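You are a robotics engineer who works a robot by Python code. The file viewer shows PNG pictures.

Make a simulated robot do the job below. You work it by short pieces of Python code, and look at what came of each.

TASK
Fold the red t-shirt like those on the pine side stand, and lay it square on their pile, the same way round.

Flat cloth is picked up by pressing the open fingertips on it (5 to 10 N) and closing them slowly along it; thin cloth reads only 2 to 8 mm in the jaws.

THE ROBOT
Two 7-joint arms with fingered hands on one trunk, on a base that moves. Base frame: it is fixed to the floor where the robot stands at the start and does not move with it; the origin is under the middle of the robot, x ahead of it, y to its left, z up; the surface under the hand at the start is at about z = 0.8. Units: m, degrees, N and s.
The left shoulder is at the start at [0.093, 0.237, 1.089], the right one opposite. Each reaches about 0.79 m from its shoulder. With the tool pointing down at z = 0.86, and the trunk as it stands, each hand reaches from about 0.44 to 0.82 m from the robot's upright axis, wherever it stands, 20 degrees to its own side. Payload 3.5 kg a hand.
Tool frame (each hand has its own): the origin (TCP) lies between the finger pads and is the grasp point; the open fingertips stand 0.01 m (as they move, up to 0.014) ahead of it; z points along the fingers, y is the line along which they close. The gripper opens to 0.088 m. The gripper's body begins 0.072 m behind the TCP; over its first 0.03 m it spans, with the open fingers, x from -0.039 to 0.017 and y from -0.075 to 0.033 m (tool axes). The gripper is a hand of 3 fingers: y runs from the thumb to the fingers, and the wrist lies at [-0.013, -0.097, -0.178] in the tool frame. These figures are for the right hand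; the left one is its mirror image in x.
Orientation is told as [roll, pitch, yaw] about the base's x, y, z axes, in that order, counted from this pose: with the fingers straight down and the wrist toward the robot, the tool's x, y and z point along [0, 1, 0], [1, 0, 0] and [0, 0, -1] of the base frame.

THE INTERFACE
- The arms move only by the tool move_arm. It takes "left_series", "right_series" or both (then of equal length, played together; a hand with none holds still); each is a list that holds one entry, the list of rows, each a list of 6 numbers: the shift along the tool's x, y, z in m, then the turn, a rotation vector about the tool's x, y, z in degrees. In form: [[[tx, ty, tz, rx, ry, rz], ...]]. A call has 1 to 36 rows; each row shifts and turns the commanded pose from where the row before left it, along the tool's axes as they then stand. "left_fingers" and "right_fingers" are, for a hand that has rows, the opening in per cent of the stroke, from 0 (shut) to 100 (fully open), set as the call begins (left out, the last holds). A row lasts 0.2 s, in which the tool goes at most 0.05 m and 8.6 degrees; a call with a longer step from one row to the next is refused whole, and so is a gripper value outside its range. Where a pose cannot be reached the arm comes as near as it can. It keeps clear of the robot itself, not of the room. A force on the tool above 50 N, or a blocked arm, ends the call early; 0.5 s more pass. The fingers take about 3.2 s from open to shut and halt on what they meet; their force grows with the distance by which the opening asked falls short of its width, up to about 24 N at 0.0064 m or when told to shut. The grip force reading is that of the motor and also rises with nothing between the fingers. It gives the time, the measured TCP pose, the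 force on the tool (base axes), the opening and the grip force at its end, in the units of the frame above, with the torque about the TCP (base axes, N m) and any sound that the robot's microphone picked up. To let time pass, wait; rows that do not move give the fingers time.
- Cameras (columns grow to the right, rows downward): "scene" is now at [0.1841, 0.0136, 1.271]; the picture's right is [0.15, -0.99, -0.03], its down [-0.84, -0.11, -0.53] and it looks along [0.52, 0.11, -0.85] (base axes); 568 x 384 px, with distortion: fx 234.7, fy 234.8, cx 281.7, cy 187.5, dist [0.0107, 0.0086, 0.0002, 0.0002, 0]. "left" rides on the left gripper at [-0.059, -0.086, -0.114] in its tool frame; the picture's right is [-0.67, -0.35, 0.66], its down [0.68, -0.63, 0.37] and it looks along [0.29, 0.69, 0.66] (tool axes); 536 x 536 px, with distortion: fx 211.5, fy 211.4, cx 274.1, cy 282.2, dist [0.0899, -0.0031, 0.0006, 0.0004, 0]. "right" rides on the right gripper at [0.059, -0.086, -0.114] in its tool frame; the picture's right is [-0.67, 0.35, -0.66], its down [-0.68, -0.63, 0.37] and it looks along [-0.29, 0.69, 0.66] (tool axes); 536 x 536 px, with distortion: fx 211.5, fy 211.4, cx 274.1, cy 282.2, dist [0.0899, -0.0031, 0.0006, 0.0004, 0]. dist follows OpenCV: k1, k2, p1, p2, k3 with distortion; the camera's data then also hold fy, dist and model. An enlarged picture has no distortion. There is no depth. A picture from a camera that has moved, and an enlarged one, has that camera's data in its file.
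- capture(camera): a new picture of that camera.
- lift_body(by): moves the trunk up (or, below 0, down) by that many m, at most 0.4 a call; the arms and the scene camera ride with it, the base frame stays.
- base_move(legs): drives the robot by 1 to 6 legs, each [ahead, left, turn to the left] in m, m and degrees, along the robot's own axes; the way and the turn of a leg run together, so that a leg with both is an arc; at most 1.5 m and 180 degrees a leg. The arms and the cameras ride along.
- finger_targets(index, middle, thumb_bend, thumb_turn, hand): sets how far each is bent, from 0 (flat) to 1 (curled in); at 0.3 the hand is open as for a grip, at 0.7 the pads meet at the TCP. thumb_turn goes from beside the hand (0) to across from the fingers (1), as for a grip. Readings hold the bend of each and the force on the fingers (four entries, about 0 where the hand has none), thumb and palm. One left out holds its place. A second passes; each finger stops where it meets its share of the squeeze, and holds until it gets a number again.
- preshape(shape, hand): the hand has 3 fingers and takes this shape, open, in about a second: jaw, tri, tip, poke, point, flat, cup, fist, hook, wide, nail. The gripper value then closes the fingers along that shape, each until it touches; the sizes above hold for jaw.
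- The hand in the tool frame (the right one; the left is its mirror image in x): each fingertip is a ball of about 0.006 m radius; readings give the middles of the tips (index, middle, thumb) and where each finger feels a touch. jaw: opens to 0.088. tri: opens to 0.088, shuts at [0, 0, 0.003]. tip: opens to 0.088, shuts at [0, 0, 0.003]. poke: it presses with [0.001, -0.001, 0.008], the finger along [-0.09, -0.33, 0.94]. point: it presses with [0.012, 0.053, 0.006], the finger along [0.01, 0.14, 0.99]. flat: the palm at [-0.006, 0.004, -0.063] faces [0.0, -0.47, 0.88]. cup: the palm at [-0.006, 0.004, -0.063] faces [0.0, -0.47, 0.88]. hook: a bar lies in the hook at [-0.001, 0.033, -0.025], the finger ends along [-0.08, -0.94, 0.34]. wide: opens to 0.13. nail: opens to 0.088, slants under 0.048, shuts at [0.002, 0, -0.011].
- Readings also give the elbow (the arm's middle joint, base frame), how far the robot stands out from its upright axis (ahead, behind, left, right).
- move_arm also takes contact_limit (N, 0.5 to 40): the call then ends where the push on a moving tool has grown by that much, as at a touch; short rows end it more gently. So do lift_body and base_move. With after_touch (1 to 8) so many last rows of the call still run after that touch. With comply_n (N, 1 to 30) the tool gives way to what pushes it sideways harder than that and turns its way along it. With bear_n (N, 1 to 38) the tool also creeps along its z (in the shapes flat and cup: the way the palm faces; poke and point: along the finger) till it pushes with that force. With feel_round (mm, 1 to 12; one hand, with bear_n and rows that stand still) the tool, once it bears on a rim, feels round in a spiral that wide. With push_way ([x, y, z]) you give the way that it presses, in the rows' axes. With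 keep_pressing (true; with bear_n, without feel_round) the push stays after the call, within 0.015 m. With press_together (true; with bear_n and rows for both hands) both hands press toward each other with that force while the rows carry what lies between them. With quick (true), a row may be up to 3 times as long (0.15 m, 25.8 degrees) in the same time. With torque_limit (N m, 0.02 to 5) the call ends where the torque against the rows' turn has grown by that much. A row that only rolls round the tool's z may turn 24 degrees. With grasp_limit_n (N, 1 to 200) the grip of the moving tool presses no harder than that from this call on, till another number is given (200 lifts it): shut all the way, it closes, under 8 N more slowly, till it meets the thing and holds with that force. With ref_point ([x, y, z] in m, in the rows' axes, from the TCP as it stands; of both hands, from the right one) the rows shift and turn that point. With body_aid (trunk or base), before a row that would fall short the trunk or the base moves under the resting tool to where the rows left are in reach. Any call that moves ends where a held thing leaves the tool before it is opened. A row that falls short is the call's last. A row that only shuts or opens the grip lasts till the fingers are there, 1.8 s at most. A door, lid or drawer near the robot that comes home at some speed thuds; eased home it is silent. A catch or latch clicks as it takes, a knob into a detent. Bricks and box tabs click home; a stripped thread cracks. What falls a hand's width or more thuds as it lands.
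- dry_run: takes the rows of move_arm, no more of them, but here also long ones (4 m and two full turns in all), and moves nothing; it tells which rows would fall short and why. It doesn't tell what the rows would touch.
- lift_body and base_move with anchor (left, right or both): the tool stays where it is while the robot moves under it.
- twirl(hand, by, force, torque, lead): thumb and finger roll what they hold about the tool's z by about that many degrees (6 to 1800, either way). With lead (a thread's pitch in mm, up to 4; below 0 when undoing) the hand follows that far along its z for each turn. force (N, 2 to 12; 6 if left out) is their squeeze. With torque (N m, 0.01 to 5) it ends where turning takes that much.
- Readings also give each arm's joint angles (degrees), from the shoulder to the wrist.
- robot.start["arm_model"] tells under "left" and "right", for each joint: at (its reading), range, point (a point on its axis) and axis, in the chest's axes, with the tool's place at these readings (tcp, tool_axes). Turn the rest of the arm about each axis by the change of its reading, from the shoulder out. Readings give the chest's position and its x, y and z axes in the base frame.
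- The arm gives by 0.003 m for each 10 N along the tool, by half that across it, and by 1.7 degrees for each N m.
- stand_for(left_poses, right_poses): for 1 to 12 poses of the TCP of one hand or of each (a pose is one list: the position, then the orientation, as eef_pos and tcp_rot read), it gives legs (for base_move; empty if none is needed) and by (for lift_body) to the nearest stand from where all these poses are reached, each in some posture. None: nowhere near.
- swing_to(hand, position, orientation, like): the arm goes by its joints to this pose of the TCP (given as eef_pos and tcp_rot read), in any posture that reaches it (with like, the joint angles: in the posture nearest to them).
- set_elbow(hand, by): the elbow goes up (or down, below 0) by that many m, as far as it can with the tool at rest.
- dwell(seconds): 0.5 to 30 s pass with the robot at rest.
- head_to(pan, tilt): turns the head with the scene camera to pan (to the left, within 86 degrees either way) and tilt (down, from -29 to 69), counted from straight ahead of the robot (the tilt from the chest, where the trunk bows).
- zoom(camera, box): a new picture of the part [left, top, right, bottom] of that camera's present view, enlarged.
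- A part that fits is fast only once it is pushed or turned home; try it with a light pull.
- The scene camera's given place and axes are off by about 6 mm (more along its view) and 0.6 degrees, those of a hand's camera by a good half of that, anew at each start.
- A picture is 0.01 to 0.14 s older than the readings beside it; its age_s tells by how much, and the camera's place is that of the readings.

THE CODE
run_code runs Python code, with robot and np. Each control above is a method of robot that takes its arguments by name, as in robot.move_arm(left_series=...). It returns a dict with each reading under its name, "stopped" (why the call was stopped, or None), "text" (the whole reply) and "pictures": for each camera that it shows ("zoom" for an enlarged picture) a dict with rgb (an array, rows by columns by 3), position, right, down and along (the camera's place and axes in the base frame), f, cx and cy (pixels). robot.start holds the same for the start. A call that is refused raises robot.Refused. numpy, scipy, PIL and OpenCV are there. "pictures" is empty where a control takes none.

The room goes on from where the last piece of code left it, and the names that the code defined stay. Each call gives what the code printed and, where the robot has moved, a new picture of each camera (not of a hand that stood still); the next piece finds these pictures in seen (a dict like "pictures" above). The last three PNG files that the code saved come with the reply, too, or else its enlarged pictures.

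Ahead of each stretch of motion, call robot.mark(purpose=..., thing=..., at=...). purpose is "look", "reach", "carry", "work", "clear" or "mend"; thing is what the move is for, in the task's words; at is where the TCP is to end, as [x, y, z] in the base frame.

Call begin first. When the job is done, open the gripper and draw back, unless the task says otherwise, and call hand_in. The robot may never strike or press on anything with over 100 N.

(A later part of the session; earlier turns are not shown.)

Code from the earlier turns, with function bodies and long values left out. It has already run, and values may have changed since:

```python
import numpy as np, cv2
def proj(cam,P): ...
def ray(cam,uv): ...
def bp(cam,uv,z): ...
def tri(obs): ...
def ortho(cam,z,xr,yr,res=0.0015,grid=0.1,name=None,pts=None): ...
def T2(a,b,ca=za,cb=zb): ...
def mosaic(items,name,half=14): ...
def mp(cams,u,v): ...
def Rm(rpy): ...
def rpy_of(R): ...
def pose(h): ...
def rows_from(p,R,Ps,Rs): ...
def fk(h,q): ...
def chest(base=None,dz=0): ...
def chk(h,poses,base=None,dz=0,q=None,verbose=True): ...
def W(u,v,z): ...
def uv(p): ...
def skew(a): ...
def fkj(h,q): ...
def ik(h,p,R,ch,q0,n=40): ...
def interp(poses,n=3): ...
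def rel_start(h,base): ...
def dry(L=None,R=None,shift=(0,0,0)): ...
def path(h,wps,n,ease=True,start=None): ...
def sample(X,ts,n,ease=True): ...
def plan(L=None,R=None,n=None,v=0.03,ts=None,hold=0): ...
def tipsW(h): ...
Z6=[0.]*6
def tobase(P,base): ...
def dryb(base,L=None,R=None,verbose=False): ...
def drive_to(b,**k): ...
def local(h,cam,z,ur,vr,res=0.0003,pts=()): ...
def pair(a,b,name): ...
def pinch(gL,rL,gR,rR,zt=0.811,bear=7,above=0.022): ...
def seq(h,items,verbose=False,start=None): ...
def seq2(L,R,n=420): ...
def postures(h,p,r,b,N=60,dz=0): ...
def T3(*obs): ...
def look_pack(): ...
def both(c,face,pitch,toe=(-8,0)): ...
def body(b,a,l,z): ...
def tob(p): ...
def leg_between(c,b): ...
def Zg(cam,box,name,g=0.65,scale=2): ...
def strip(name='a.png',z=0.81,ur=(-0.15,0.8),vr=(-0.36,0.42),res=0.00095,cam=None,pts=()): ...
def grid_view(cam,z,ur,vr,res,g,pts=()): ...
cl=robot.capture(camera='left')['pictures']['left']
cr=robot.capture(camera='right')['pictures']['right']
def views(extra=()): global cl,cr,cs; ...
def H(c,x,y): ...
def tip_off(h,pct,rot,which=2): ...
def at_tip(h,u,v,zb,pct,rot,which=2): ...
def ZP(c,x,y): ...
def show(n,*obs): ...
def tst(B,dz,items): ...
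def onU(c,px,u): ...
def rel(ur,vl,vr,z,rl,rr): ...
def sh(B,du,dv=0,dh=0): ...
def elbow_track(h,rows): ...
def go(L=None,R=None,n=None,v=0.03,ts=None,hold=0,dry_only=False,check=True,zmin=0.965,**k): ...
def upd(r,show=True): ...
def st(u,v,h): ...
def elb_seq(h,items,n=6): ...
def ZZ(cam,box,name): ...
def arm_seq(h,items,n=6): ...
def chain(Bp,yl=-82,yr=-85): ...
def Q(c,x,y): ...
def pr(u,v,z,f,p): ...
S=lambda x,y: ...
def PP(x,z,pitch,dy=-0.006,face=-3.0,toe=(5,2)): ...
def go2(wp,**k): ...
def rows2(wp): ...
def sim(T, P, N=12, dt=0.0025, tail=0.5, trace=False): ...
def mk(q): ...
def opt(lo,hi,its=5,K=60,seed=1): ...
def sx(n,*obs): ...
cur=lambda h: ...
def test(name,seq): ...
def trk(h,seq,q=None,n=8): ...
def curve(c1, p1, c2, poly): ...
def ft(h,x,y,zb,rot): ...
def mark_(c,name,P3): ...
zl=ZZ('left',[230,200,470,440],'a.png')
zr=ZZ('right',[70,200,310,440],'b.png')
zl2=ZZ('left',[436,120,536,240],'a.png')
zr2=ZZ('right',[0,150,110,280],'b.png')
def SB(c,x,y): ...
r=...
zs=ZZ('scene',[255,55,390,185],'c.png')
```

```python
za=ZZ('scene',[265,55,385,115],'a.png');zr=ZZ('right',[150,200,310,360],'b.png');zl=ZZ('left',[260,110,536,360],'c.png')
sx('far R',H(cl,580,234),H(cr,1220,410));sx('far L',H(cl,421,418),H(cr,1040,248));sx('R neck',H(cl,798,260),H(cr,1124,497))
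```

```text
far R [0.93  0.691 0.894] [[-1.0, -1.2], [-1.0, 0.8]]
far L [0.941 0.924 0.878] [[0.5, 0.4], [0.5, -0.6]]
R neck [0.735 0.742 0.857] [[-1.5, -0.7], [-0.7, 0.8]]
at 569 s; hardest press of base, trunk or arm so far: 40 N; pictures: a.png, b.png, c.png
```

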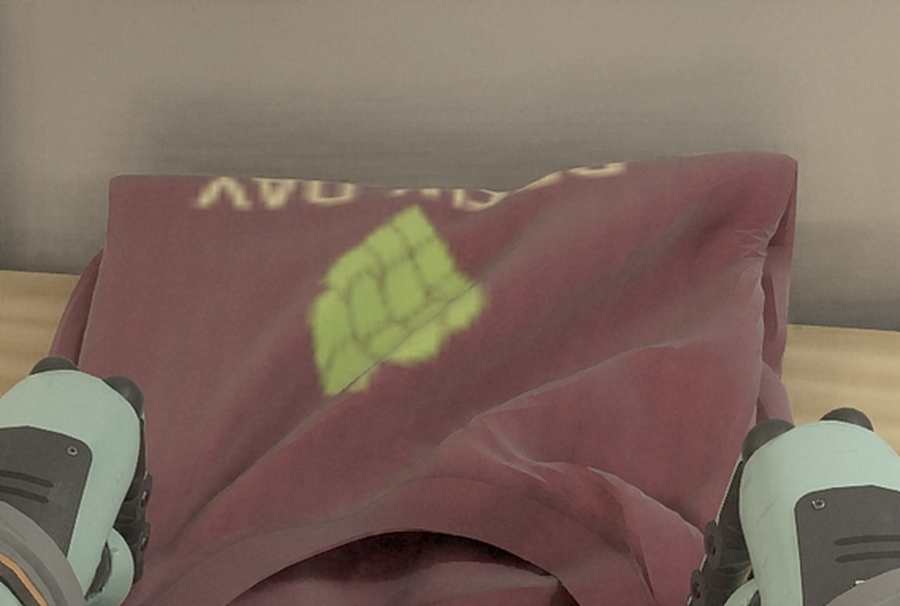

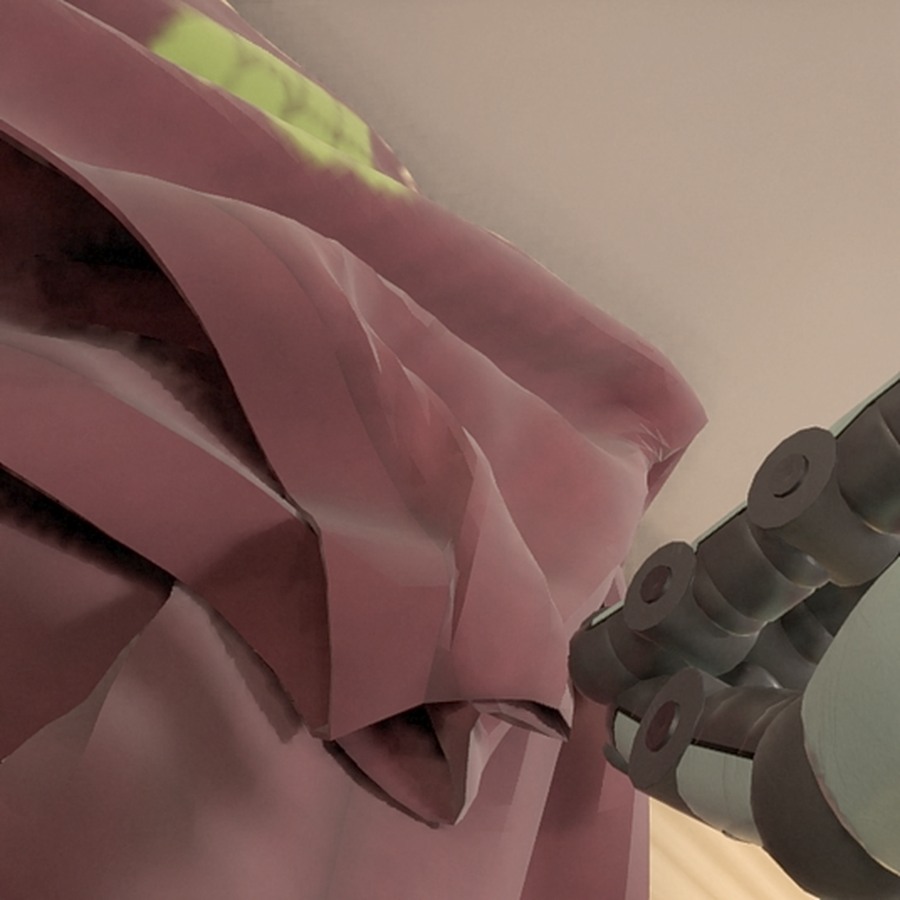

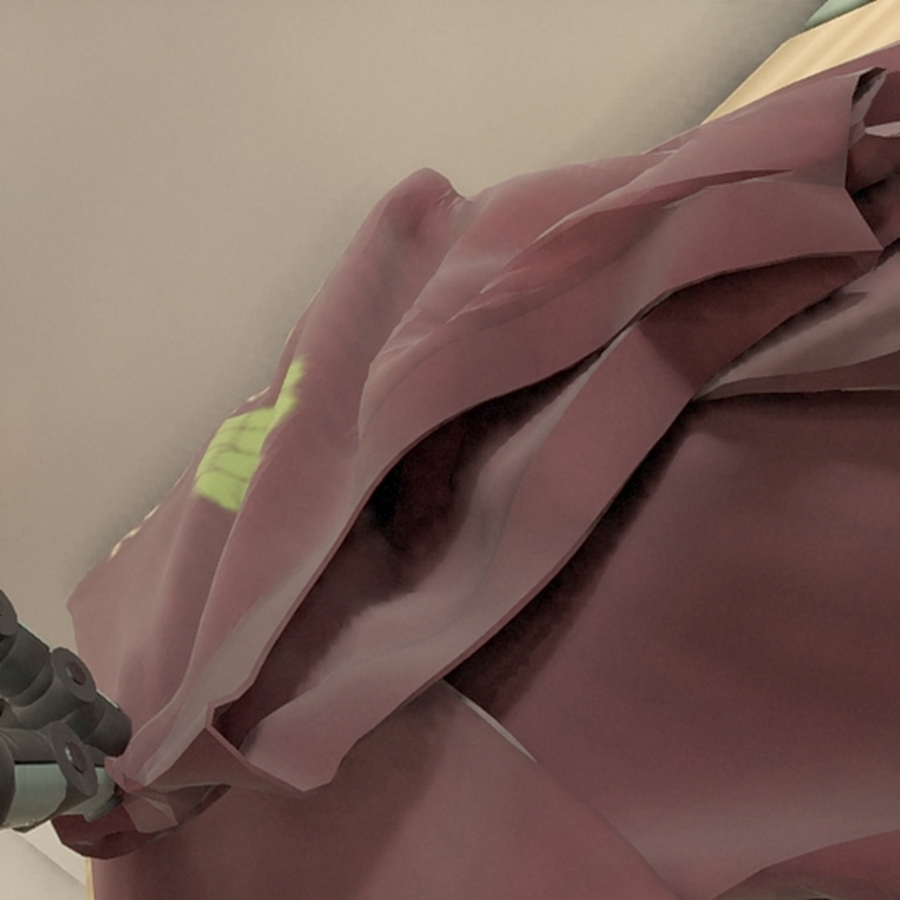

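```python
sx('R sh corner',Q(zr,568,738),Q(zl,884,70));sx('R seam',Q(zr,428,703),Q(zl,845,188));sx('R flap',Q(zr,458,823),Q(zl,897,132))
robot.mark(purpose='mend',thing='red t-shirt: pinch the right shoulder again after a slip',at=[0.757,0.724,0.864])
r=go(R=[([0.725,0.726,0.915],[0,-20,1]),([0.755,0.724,0.905],[0,-5,1])],v=0.009,zmin=0.93,right_fingers=55,hold=2)
r=go(R=[([0.757,0.724,0.864],[0,-3,1])],v=0.012,zmin=0.93)
views();zr=ZZ('right',[130,200,350,420],'b.png')
```

```text
R sh corner [0.748 0.713 0.876] [[-0.6, 0.8], [-0.7, -0.4]]
R seam [0.741 0.735 0.868] [[-1.6, 1.9], [-1.7, -1.1]]
R flap [0.743 0.718 0.861] [[11.2, -17.7], [19.0, 5.6]]
  elbow right now [0.467, 0.483, 1.167] lowest [0.467 0.485 1.176] end [0.473 0.52  1.206]
t 571.3 stopped None base [0.1251, 0.8625, -3.5]
  left [0.7207, 0.9123, 0.9052] [0.1, -31.8, -6.0] F [-0.1, 1.2, -0.3] w 0.0 gf 24.5 ff [0.0, 0.1, 0.0, 0.0, 0.0, 0.2]
  right [0.7541, 0.7235, 0.9047] [-0.1, -5.0, 1.0] F [0.0, -1.3, -0.1] w 0.0501 gf 0.0 ff [0.0, 0.1, 0.1, 0.1, 0.0, 0.0]
  elbows [0.515, 1.196, 1.142] [0.47, 0.517, 1.208]
  elbow right now [0.47, 0.517, 1.208] lowest [0.484 0.526 1.18 ] end [0.484 0.526 1.18 ]
t 572.4 stopped None base [0.125, 0.8625, -3.5]
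  left [0.7208, 0.9123, 0.9052] [0.1, -31.8, -6.0] F [0.0, 1.2, -0.4] w 0.0 gf 24.2 ff [0.0, 0.0, 0.1, 0.0, 0.0, 0.1]
  right [0.7568, 0.7244, 0.8644] [0.2, -2.9, 0.9] F [0.3, 0.8, -0.1] w 0.0501 gf 0.0 ff [0.1, 0.1, 0.1, 0.0, 0.1, 0.1]
  elbows [0.515, 1.196, 1.142] [0.481, 0.523, 1.183]
at 574 s; hardest press of base, trunk or arm so far: 40 N; pictures: scene, right, s.png, h.png, b.png
```

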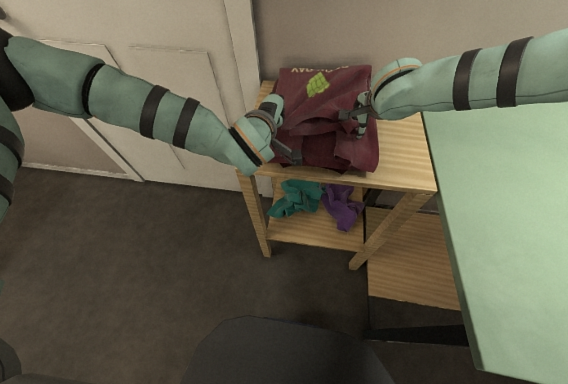

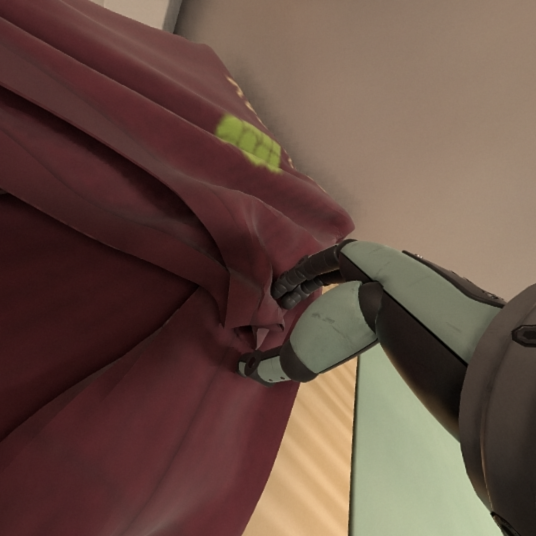

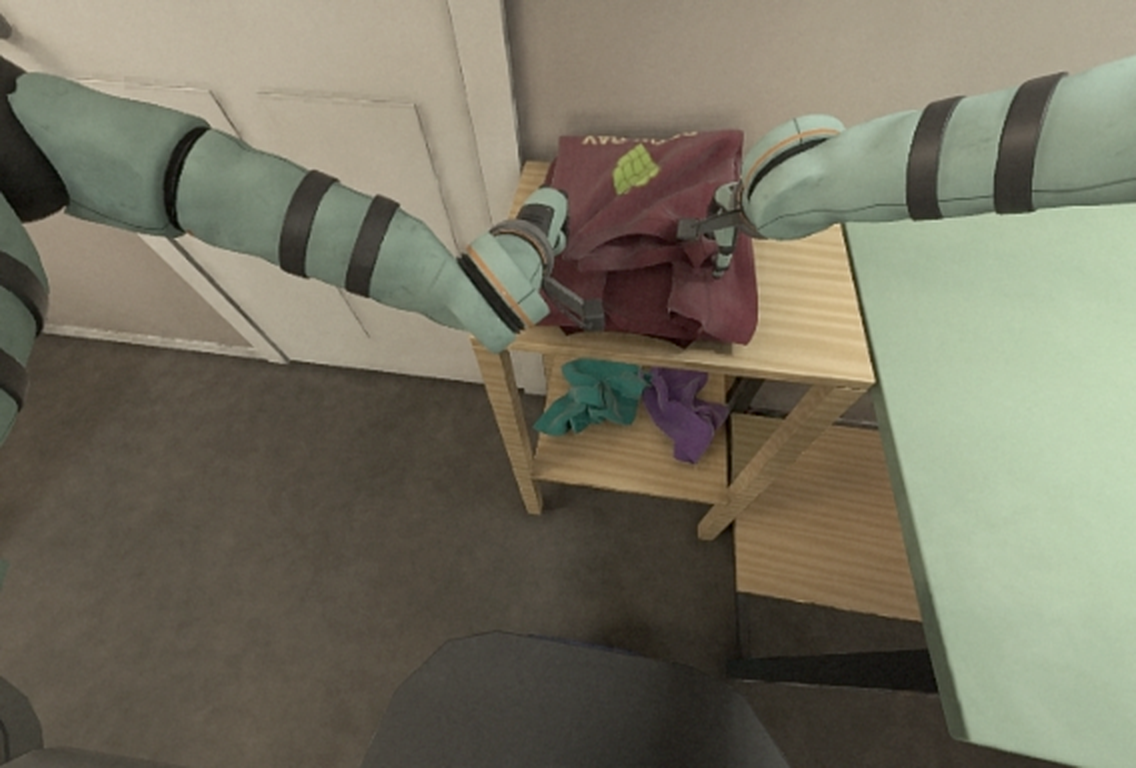

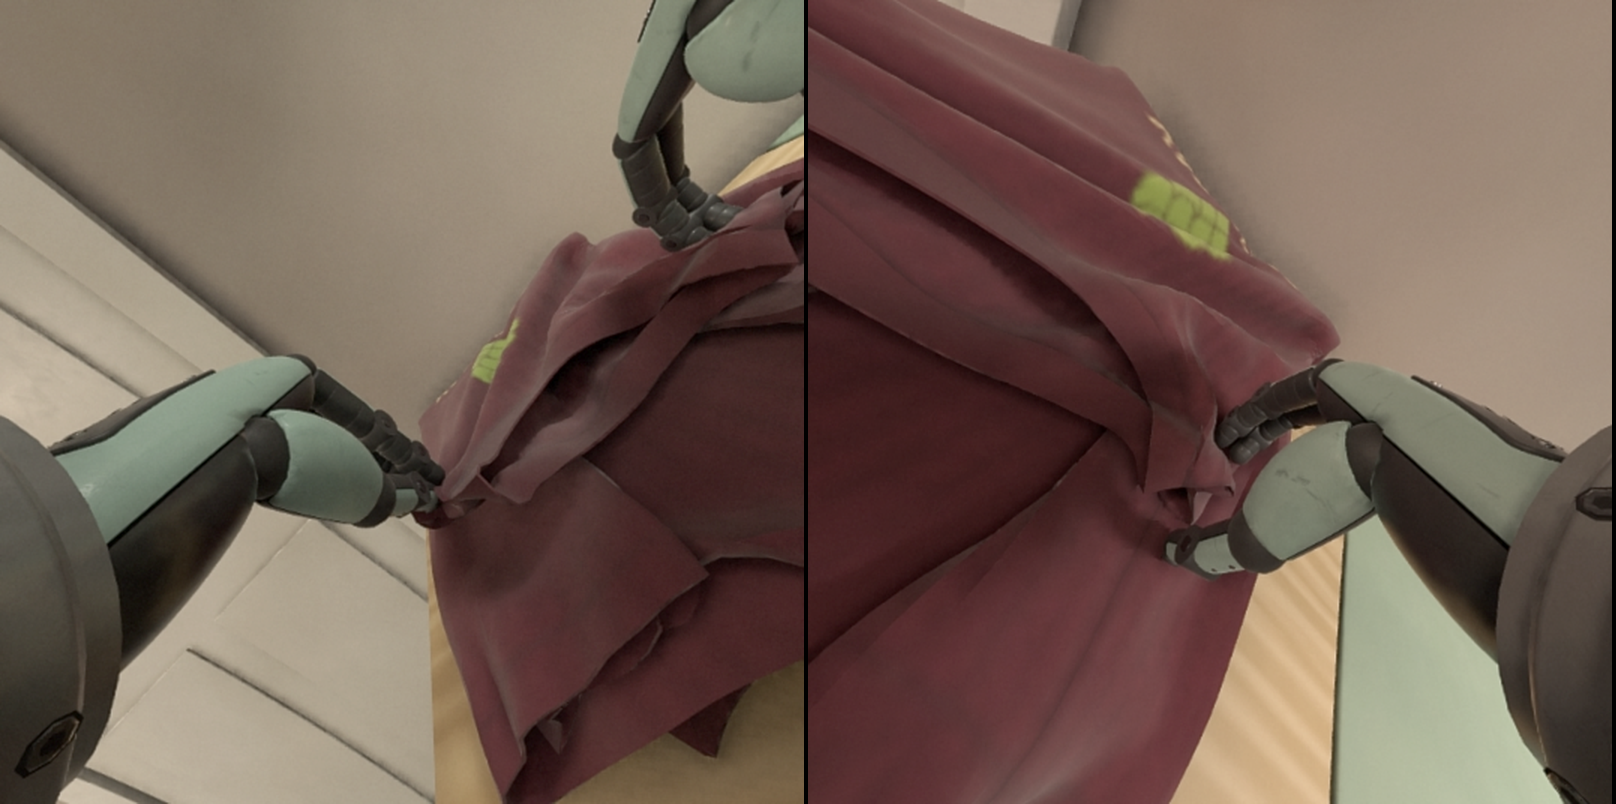

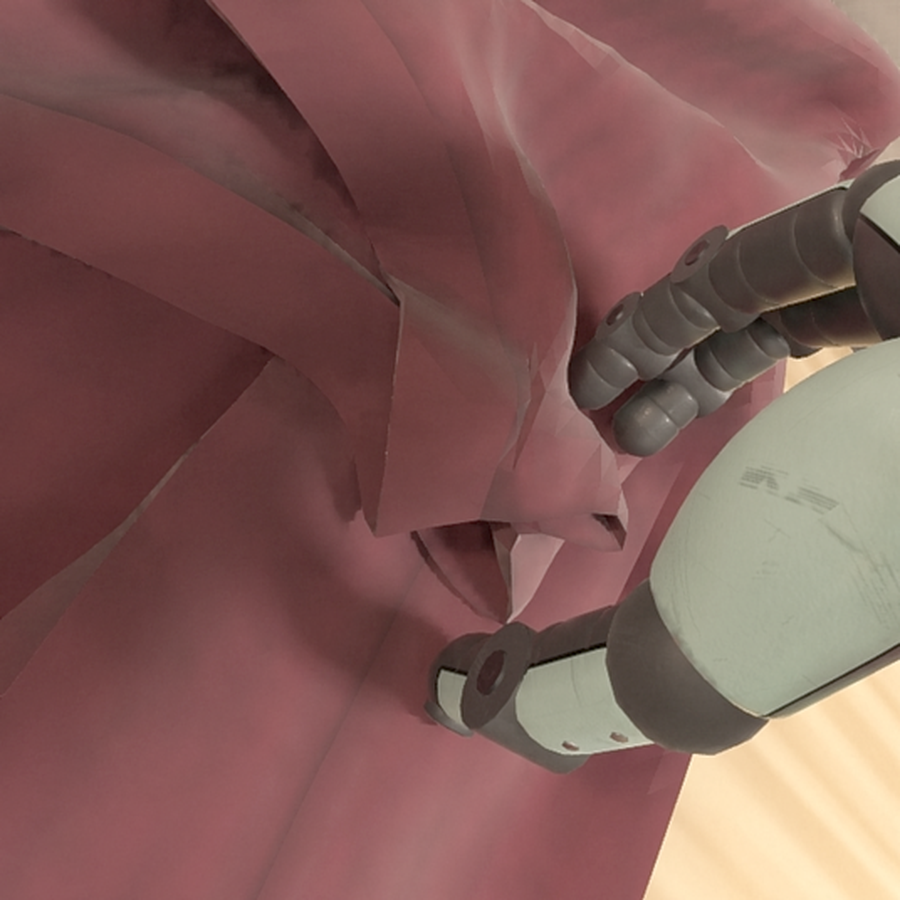

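```python
r=upd(robot.move_arm(right_series=[[[0,0,-0.002,0,0,0]]],right_fingers=0,left_series=None) if False else robot.move_arm(right_series=[[[0,0,-0.002,0,0,0]]+[Z6]*9],right_fingers=0))
if r['right_grip_force']>15:
    robot.mark(purpose='work',thing='red t-shirt: draw the top half out straight',at=[0.72,0.727,0.905])
    r=go(R=[([0.748,0.724,0.892],[0,-10,1]),([0.722,0.727,0.905],[0,-22,0])],v=0.009,zmin=0.93)
views();zs=ZZ('scene',[255,55,390,185],'c.png')
```

```text
t 578.9 stopped None base [0.125, 0.8625, -3.5]
  left [0.7207, 0.9124, 0.9052] [0.1, -31.8, -6.0] F [-0.1, 1.3, -0.3] w 0.0 gf 23.9 ff [0.0, 0.1, 0.0, 0.0, 0.0, 0.0]
  right [0.7567, 0.7241, 0.8664] [0.2, -2.9, 0.9] F [-0.1, 0.1, -1.1] w 0.0018 gf 24.1 ff [0.0, 0.0, 0.0, 0.0, 0.0, 0.0]
  elbow right now [0.48, 0.522, 1.184] lowest [0.481 0.522 1.183] end [0.467 0.492 1.187]
t 580.6 stopped stopped in row 7 (right hand): the held thing left the tool; the commanded pose is now the measured one base [0.1251, 0.8625, -3.5]
  left [0.7205, 0.9123, 0.9053] [0.1, -31.8, -6.0] F [-0.2, 1.3, -0.4] w 0.0 gf 24.6 ff [0.0, 0.0, 0.1, 0.0, 0.0, 0.0]
  right [0.7338, 0.7256, 0.9018] [0.1, -17.0, 0.4] F [0.7, -0.5, -0.7] w 0.0007 gf 24.0 ff [0.0, 0.1, 0.0, 0.0, 0.1, 0.0]
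  >> stopped in row 7 (right hand): the held thing left the tool; the commanded pose is now the measured one
  elbows [0.516, 1.196, 1.142] [0.466, 0.497, 1.195]
at 581 s; hardest press of base, trunk or arm so far: 40 N; pictures: scene, right, s.png, h.png, c.png
```

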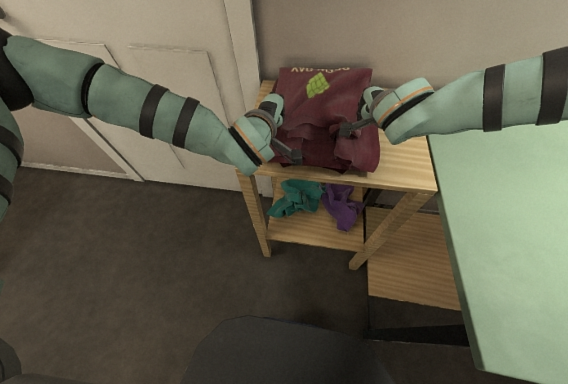

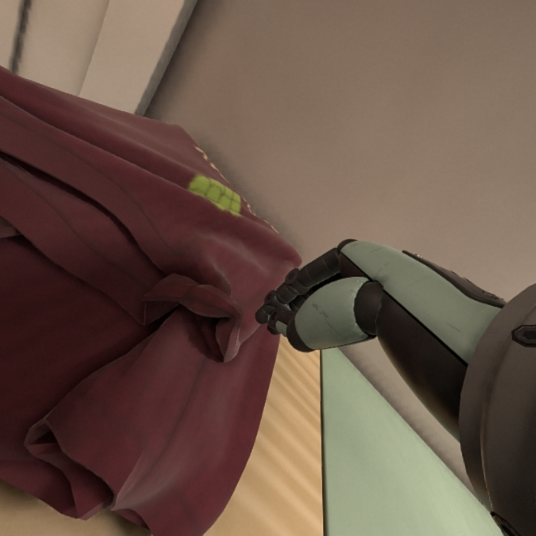

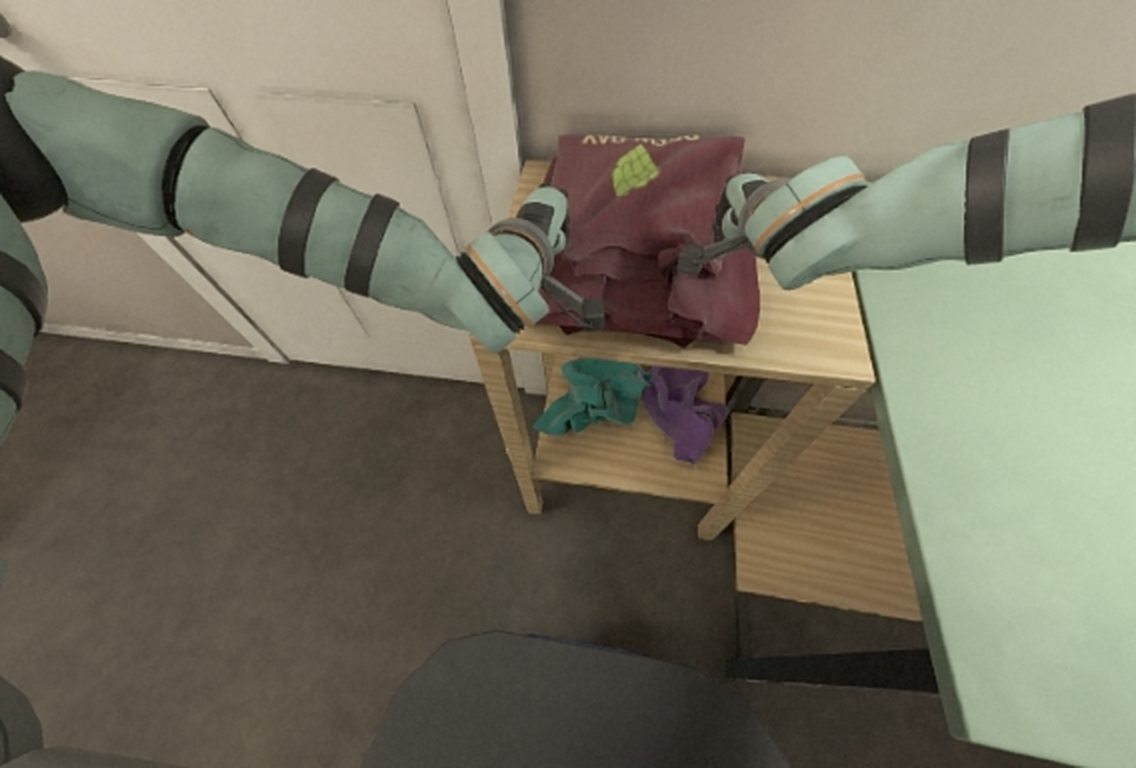

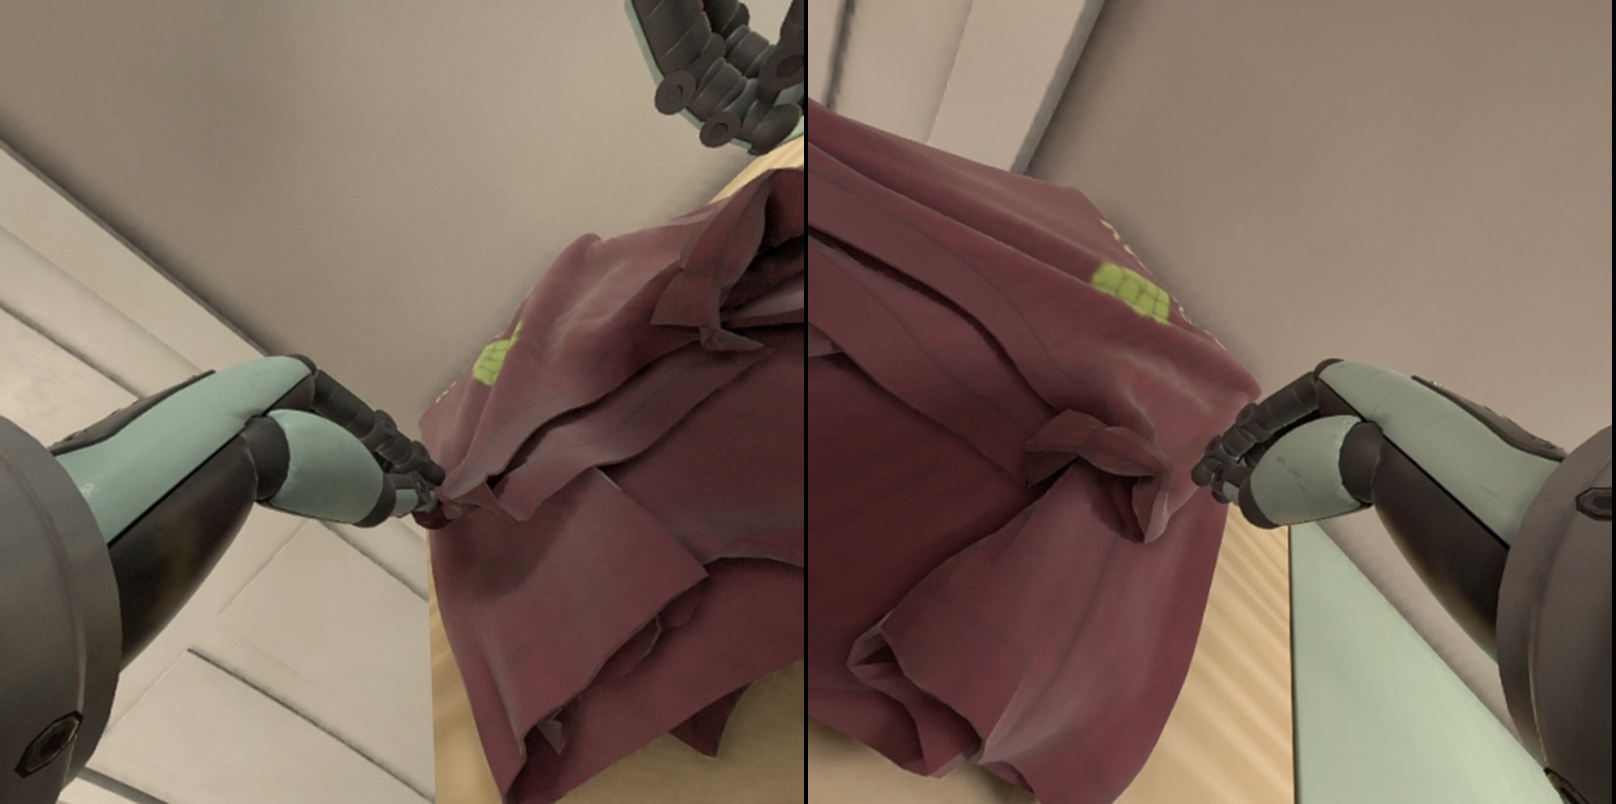

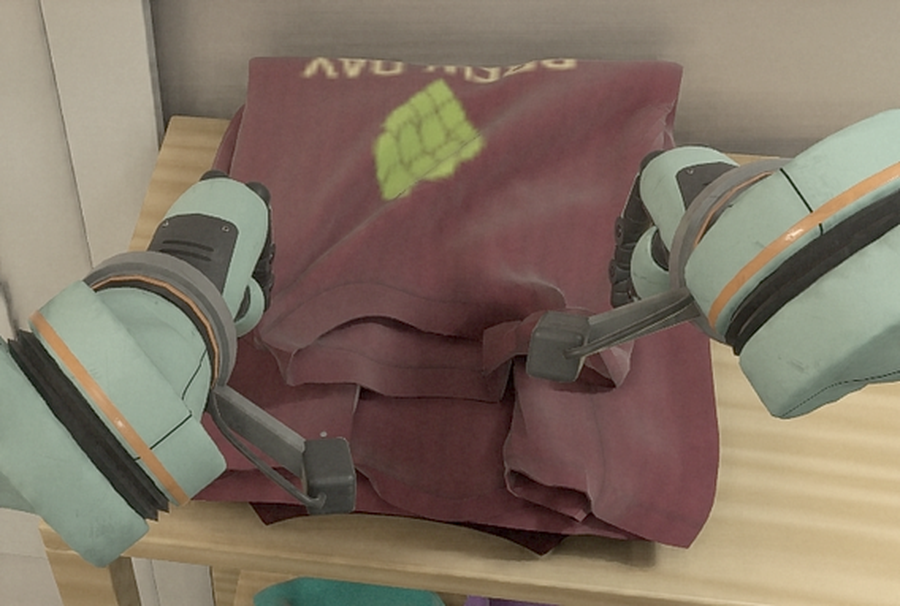

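```python
robot.mark(purpose='look',thing='red t-shirt: the fold end at the wall',at=[0.925,0.60,0.865])
r=go(R=[([0.76,0.68,0.93],[0,-17,10]),([0.86,0.615,0.91],[0,-25,30]),([0.925,0.60,0.865],[0,-32,42])],v=0.025,zmin=0.93,right_fingers=45)
views();zr=ZZ('right',[20,90,320,390],'b.png')
```

```text
elbow right now [0.466, 0.497, 1.195] lowest [0.495 0.563 1.022] end [0.495 0.563 1.022]
DRY 13 rows:  right hand would fall short: row 12, 13 (row 12: the arm is stretched; short by 0.019 m and 3.0 degrees; the last pose is in reach with the trunk moved by -0.15 m; with body_aid the robot looks for a place from which the rows are in reach)
right fingertips at the last pose, as now bent (base frame): [[0.923, 0.606, 0.866], [0.933, 0.597, 0.865], [0.928, 0.603, 0.871]]
at 581 s; hardest press of base, trunk or arm so far: 40 N; pictures: scene, s.png, h.png, b.png
```

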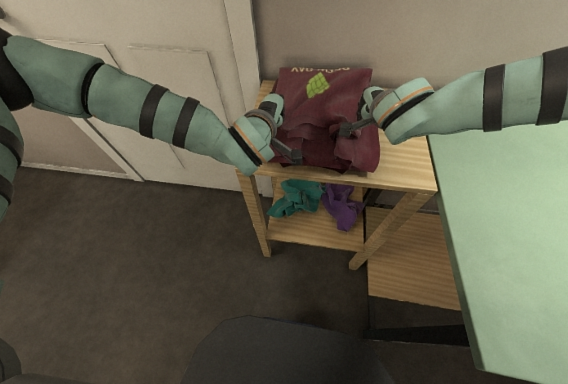

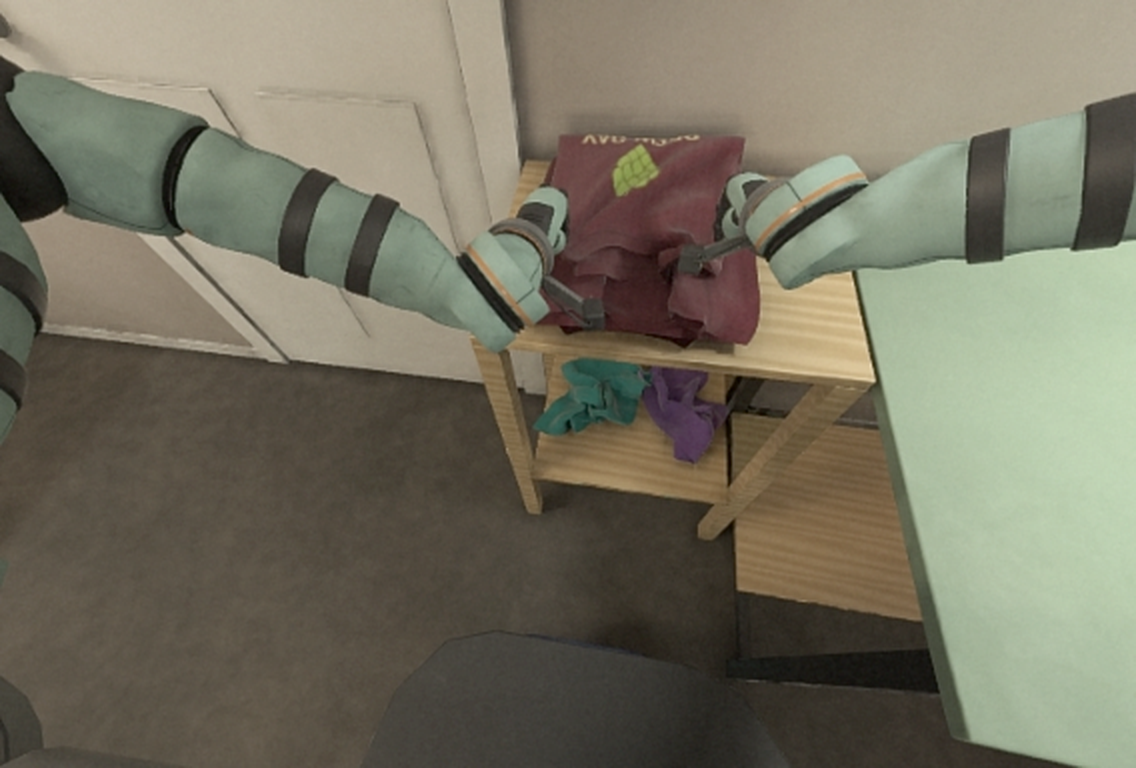

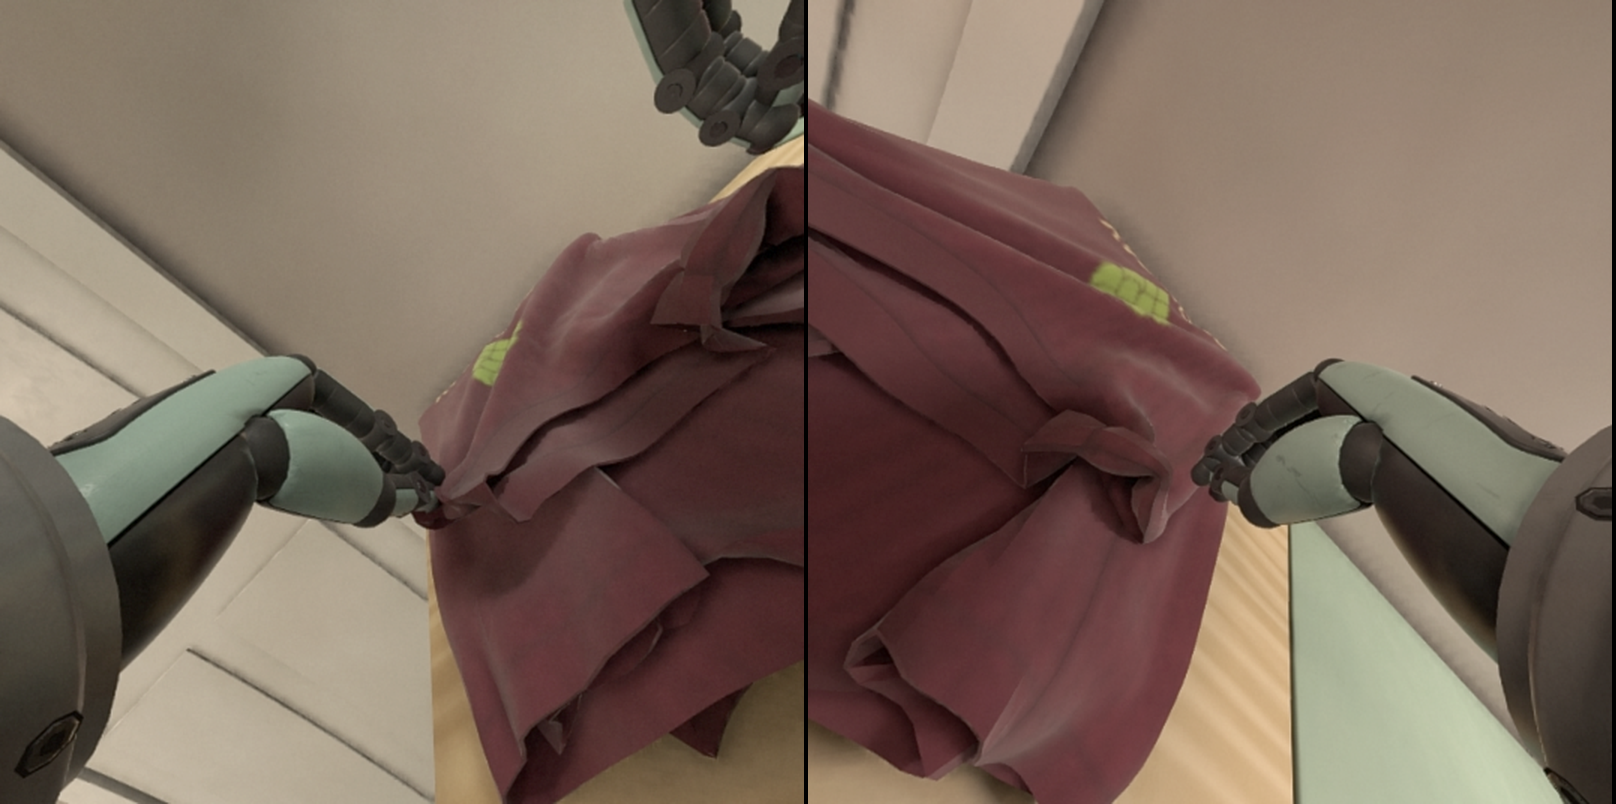

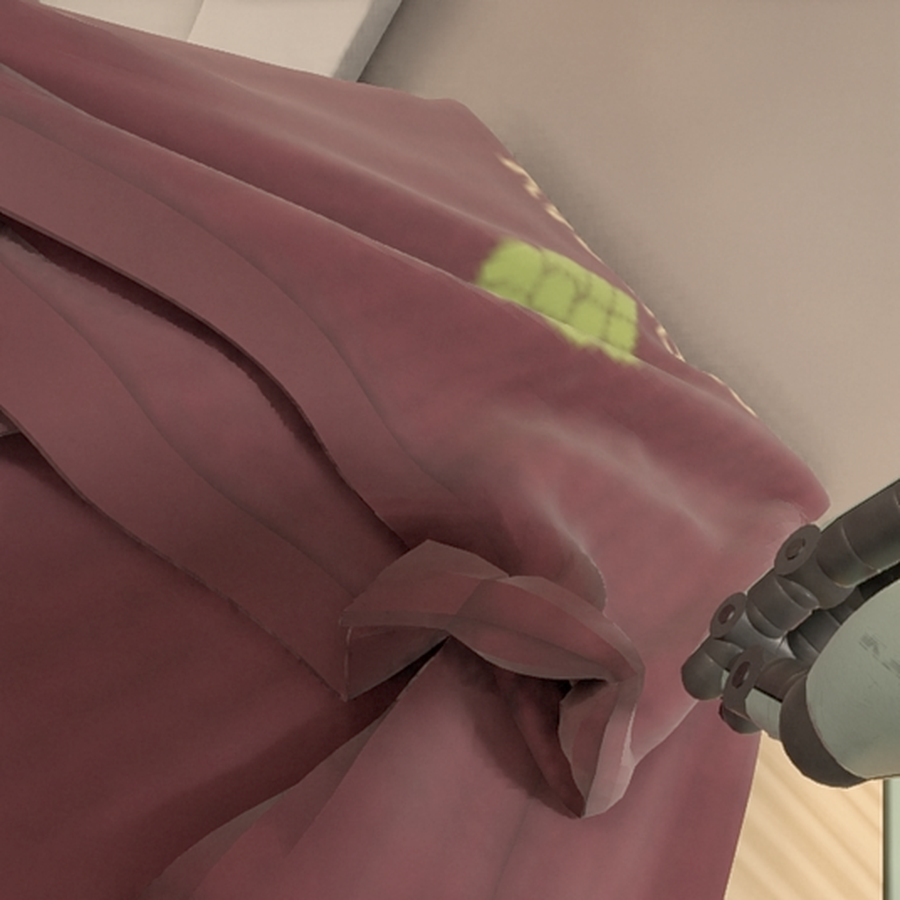

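```python
robot.mark(purpose='look',thing='red t-shirt: the fold end at the wall',at=[0.895,0.60,0.875])
r=go(R=[([0.76,0.68,0.93],[0,-20,10]),([0.85,0.615,0.91],[0,-30,32]),([0.895,0.60,0.875],[0,-38,45])],v=0.025,zmin=0.96,right_fingers=45)
views();zr=ZZ('right',[20,90,320,390],'b.png')
```

```text
elbow right now [0.466, 0.497, 1.195] lowest [0.488 0.53  1.03 ] end [0.488 0.53  1.03 ]
DRY 11 rows:  right hand would fall short: row 11 (row 11: the arm is stretched; short by 0.009 m and 2.0 degrees; the last pose is in reach with the trunk moved by -0.1 m; with body_aid the robot looks for a place from which the rows are in reach)
right fingertips at the last pose, as now bent (base frame): [[0.893, 0.606, 0.876], [0.903, 0.597, 0.875], [0.897, 0.602, 0.881]]
at 581 s; hardest press of base, trunk or arm so far: 40 N; pictures: scene, s.png, h.png, b.png
```

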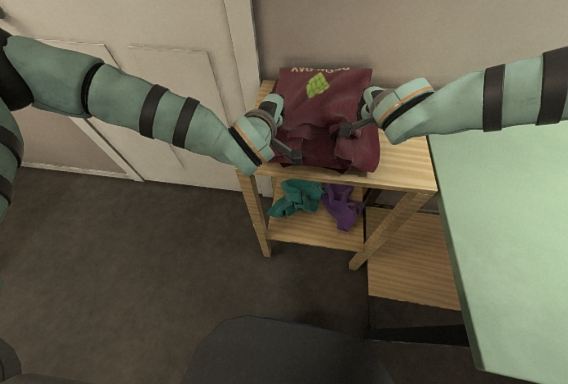

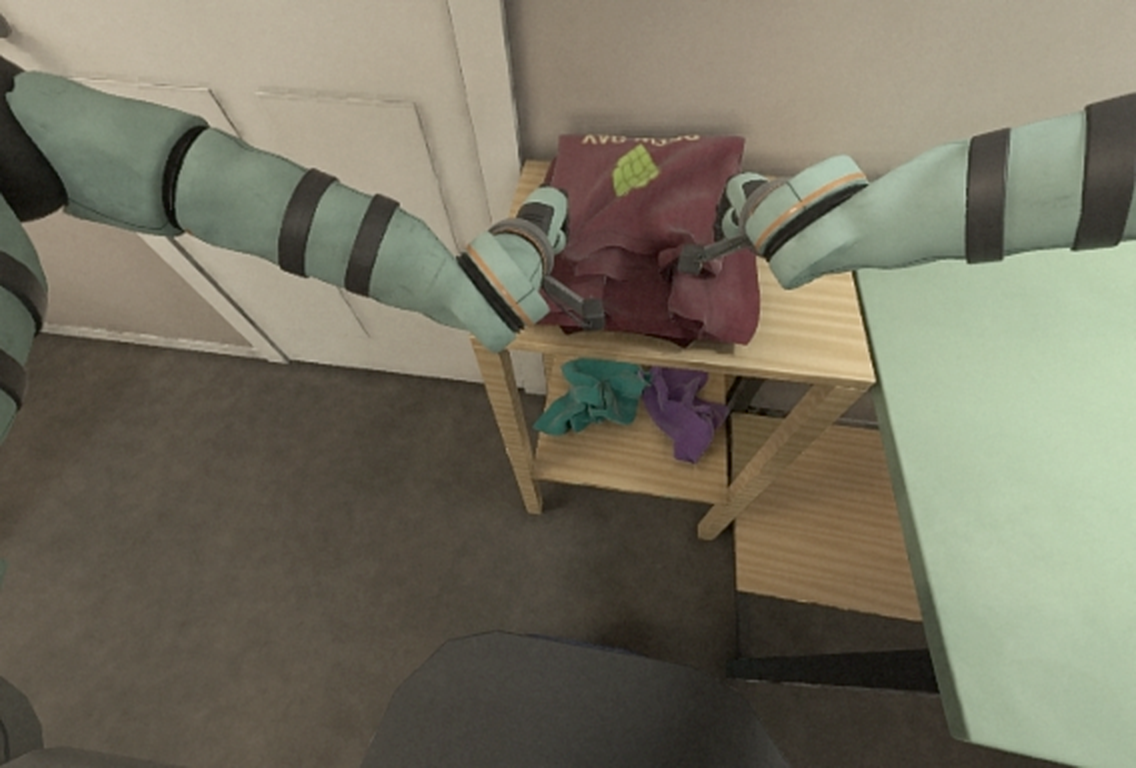

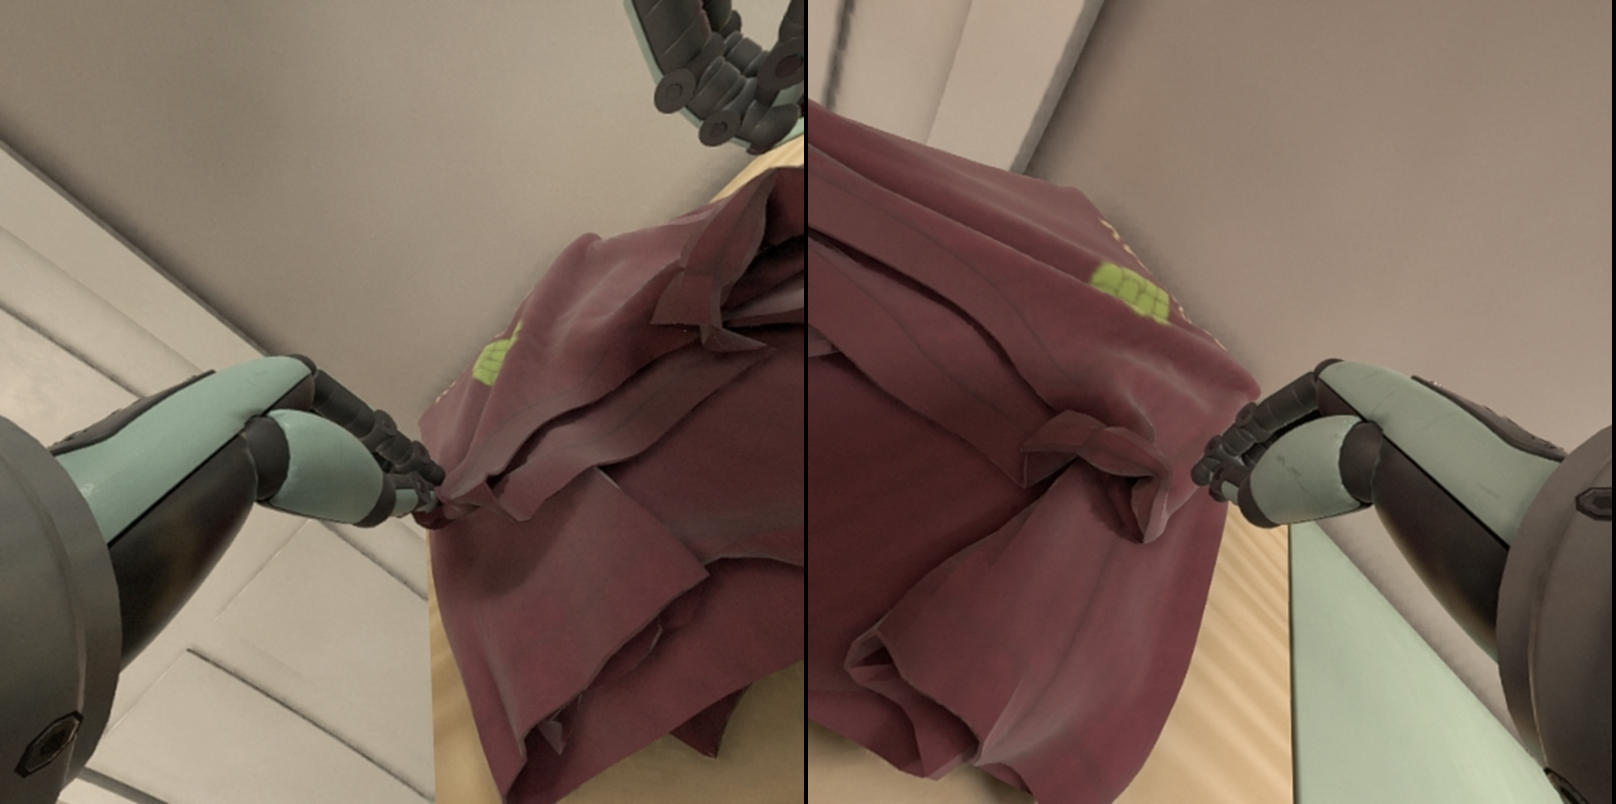

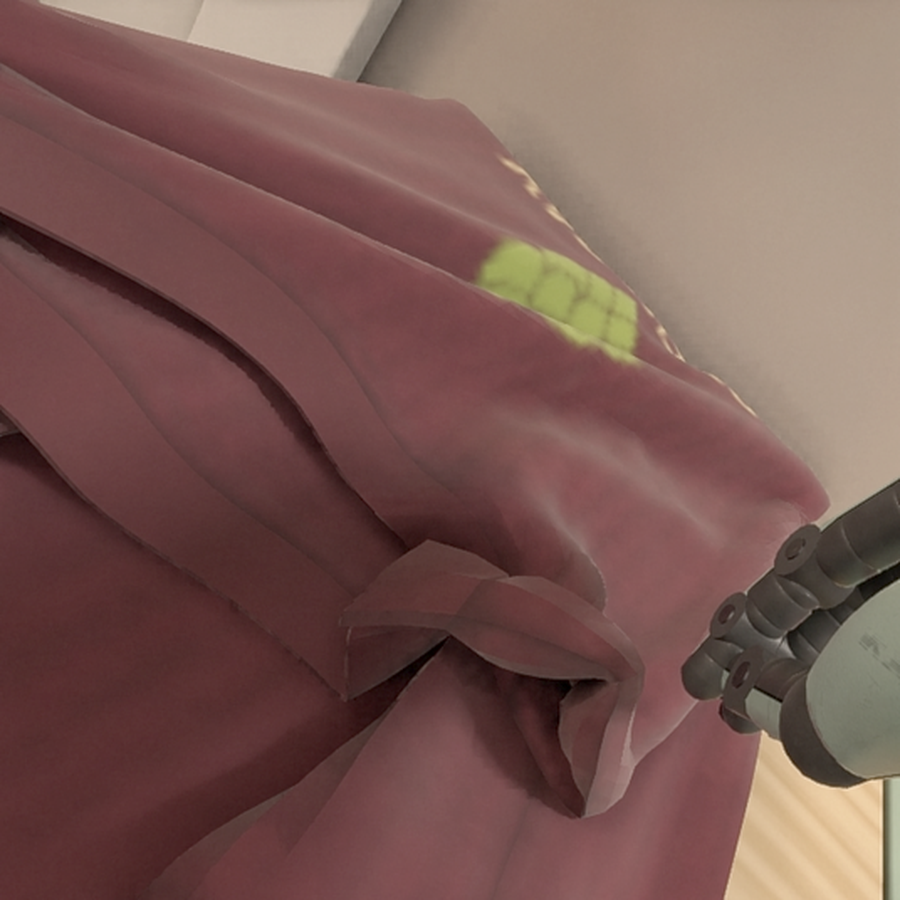

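```python
robot.mark(purpose='look',thing='red t-shirt: the fold end at the wall',at=[0.92,0.60,0.87])
r=upd(robot.base_move(legs=[[0.06,0,0]],anchor='left'))
r=go(R=[([0.83,0.665,0.925],[0,-25,15]),([0.92,0.60,0.87],[0,-35,42])],v=0.025,zmin=0.96,right_fingers=45)
views();zr=ZZ('right',[20,90,320,390],'b.png')
```

```text
t 583.4 stopped None base [0.1845, 0.86, -3.6]
  left [0.7214, 0.9111, 0.9054] [0.1, -31.8, -6.1] F [-0.4, 1.0, -0.5] w 0.0 gf 23.7 ff [0.1, 0.0, 0.0, 0.1, 0.0, 0.0]
  right [0.7937, 0.7207, 0.902] [0.0, -16.9, 0.4] F [-0.6, -0.1, -1.0] w 0.0 gf 2.8 ff [0.0, 0.1, 0.1, 0.0, 0.1, 0.0]
  elbow right now [0.526, 0.492, 1.196] lowest [0.518 0.457 1.039] end [0.518 0.457 1.039]
t 585.8 stopped None base [0.1845, 0.86, -3.6]
  left [0.7212, 0.9105, 0.9056] [0.2, -31.8, -6.1] F [-0.6, 1.0, -1.3] w 0.0 gf 24.0 ff [0.1, 0.0, 0.1, 0.0, 0.0, 0.0]
  right [0.9201, 0.599, 0.8695] [0.0, -35.2, 41.9] F [-0.2, -0.1, -0.4] w 0.0389 gf 0.1 ff [0.1, 0.0, 0.1, 0.1, 0.1, 0.0]
  elbows [0.575, 1.199, 1.134] [0.515, 0.451, 1.045]
at 586 s; hardest press of base, trunk or arm so far: 40 N; pictures: scene, right, s.png, h.png, b.png
```

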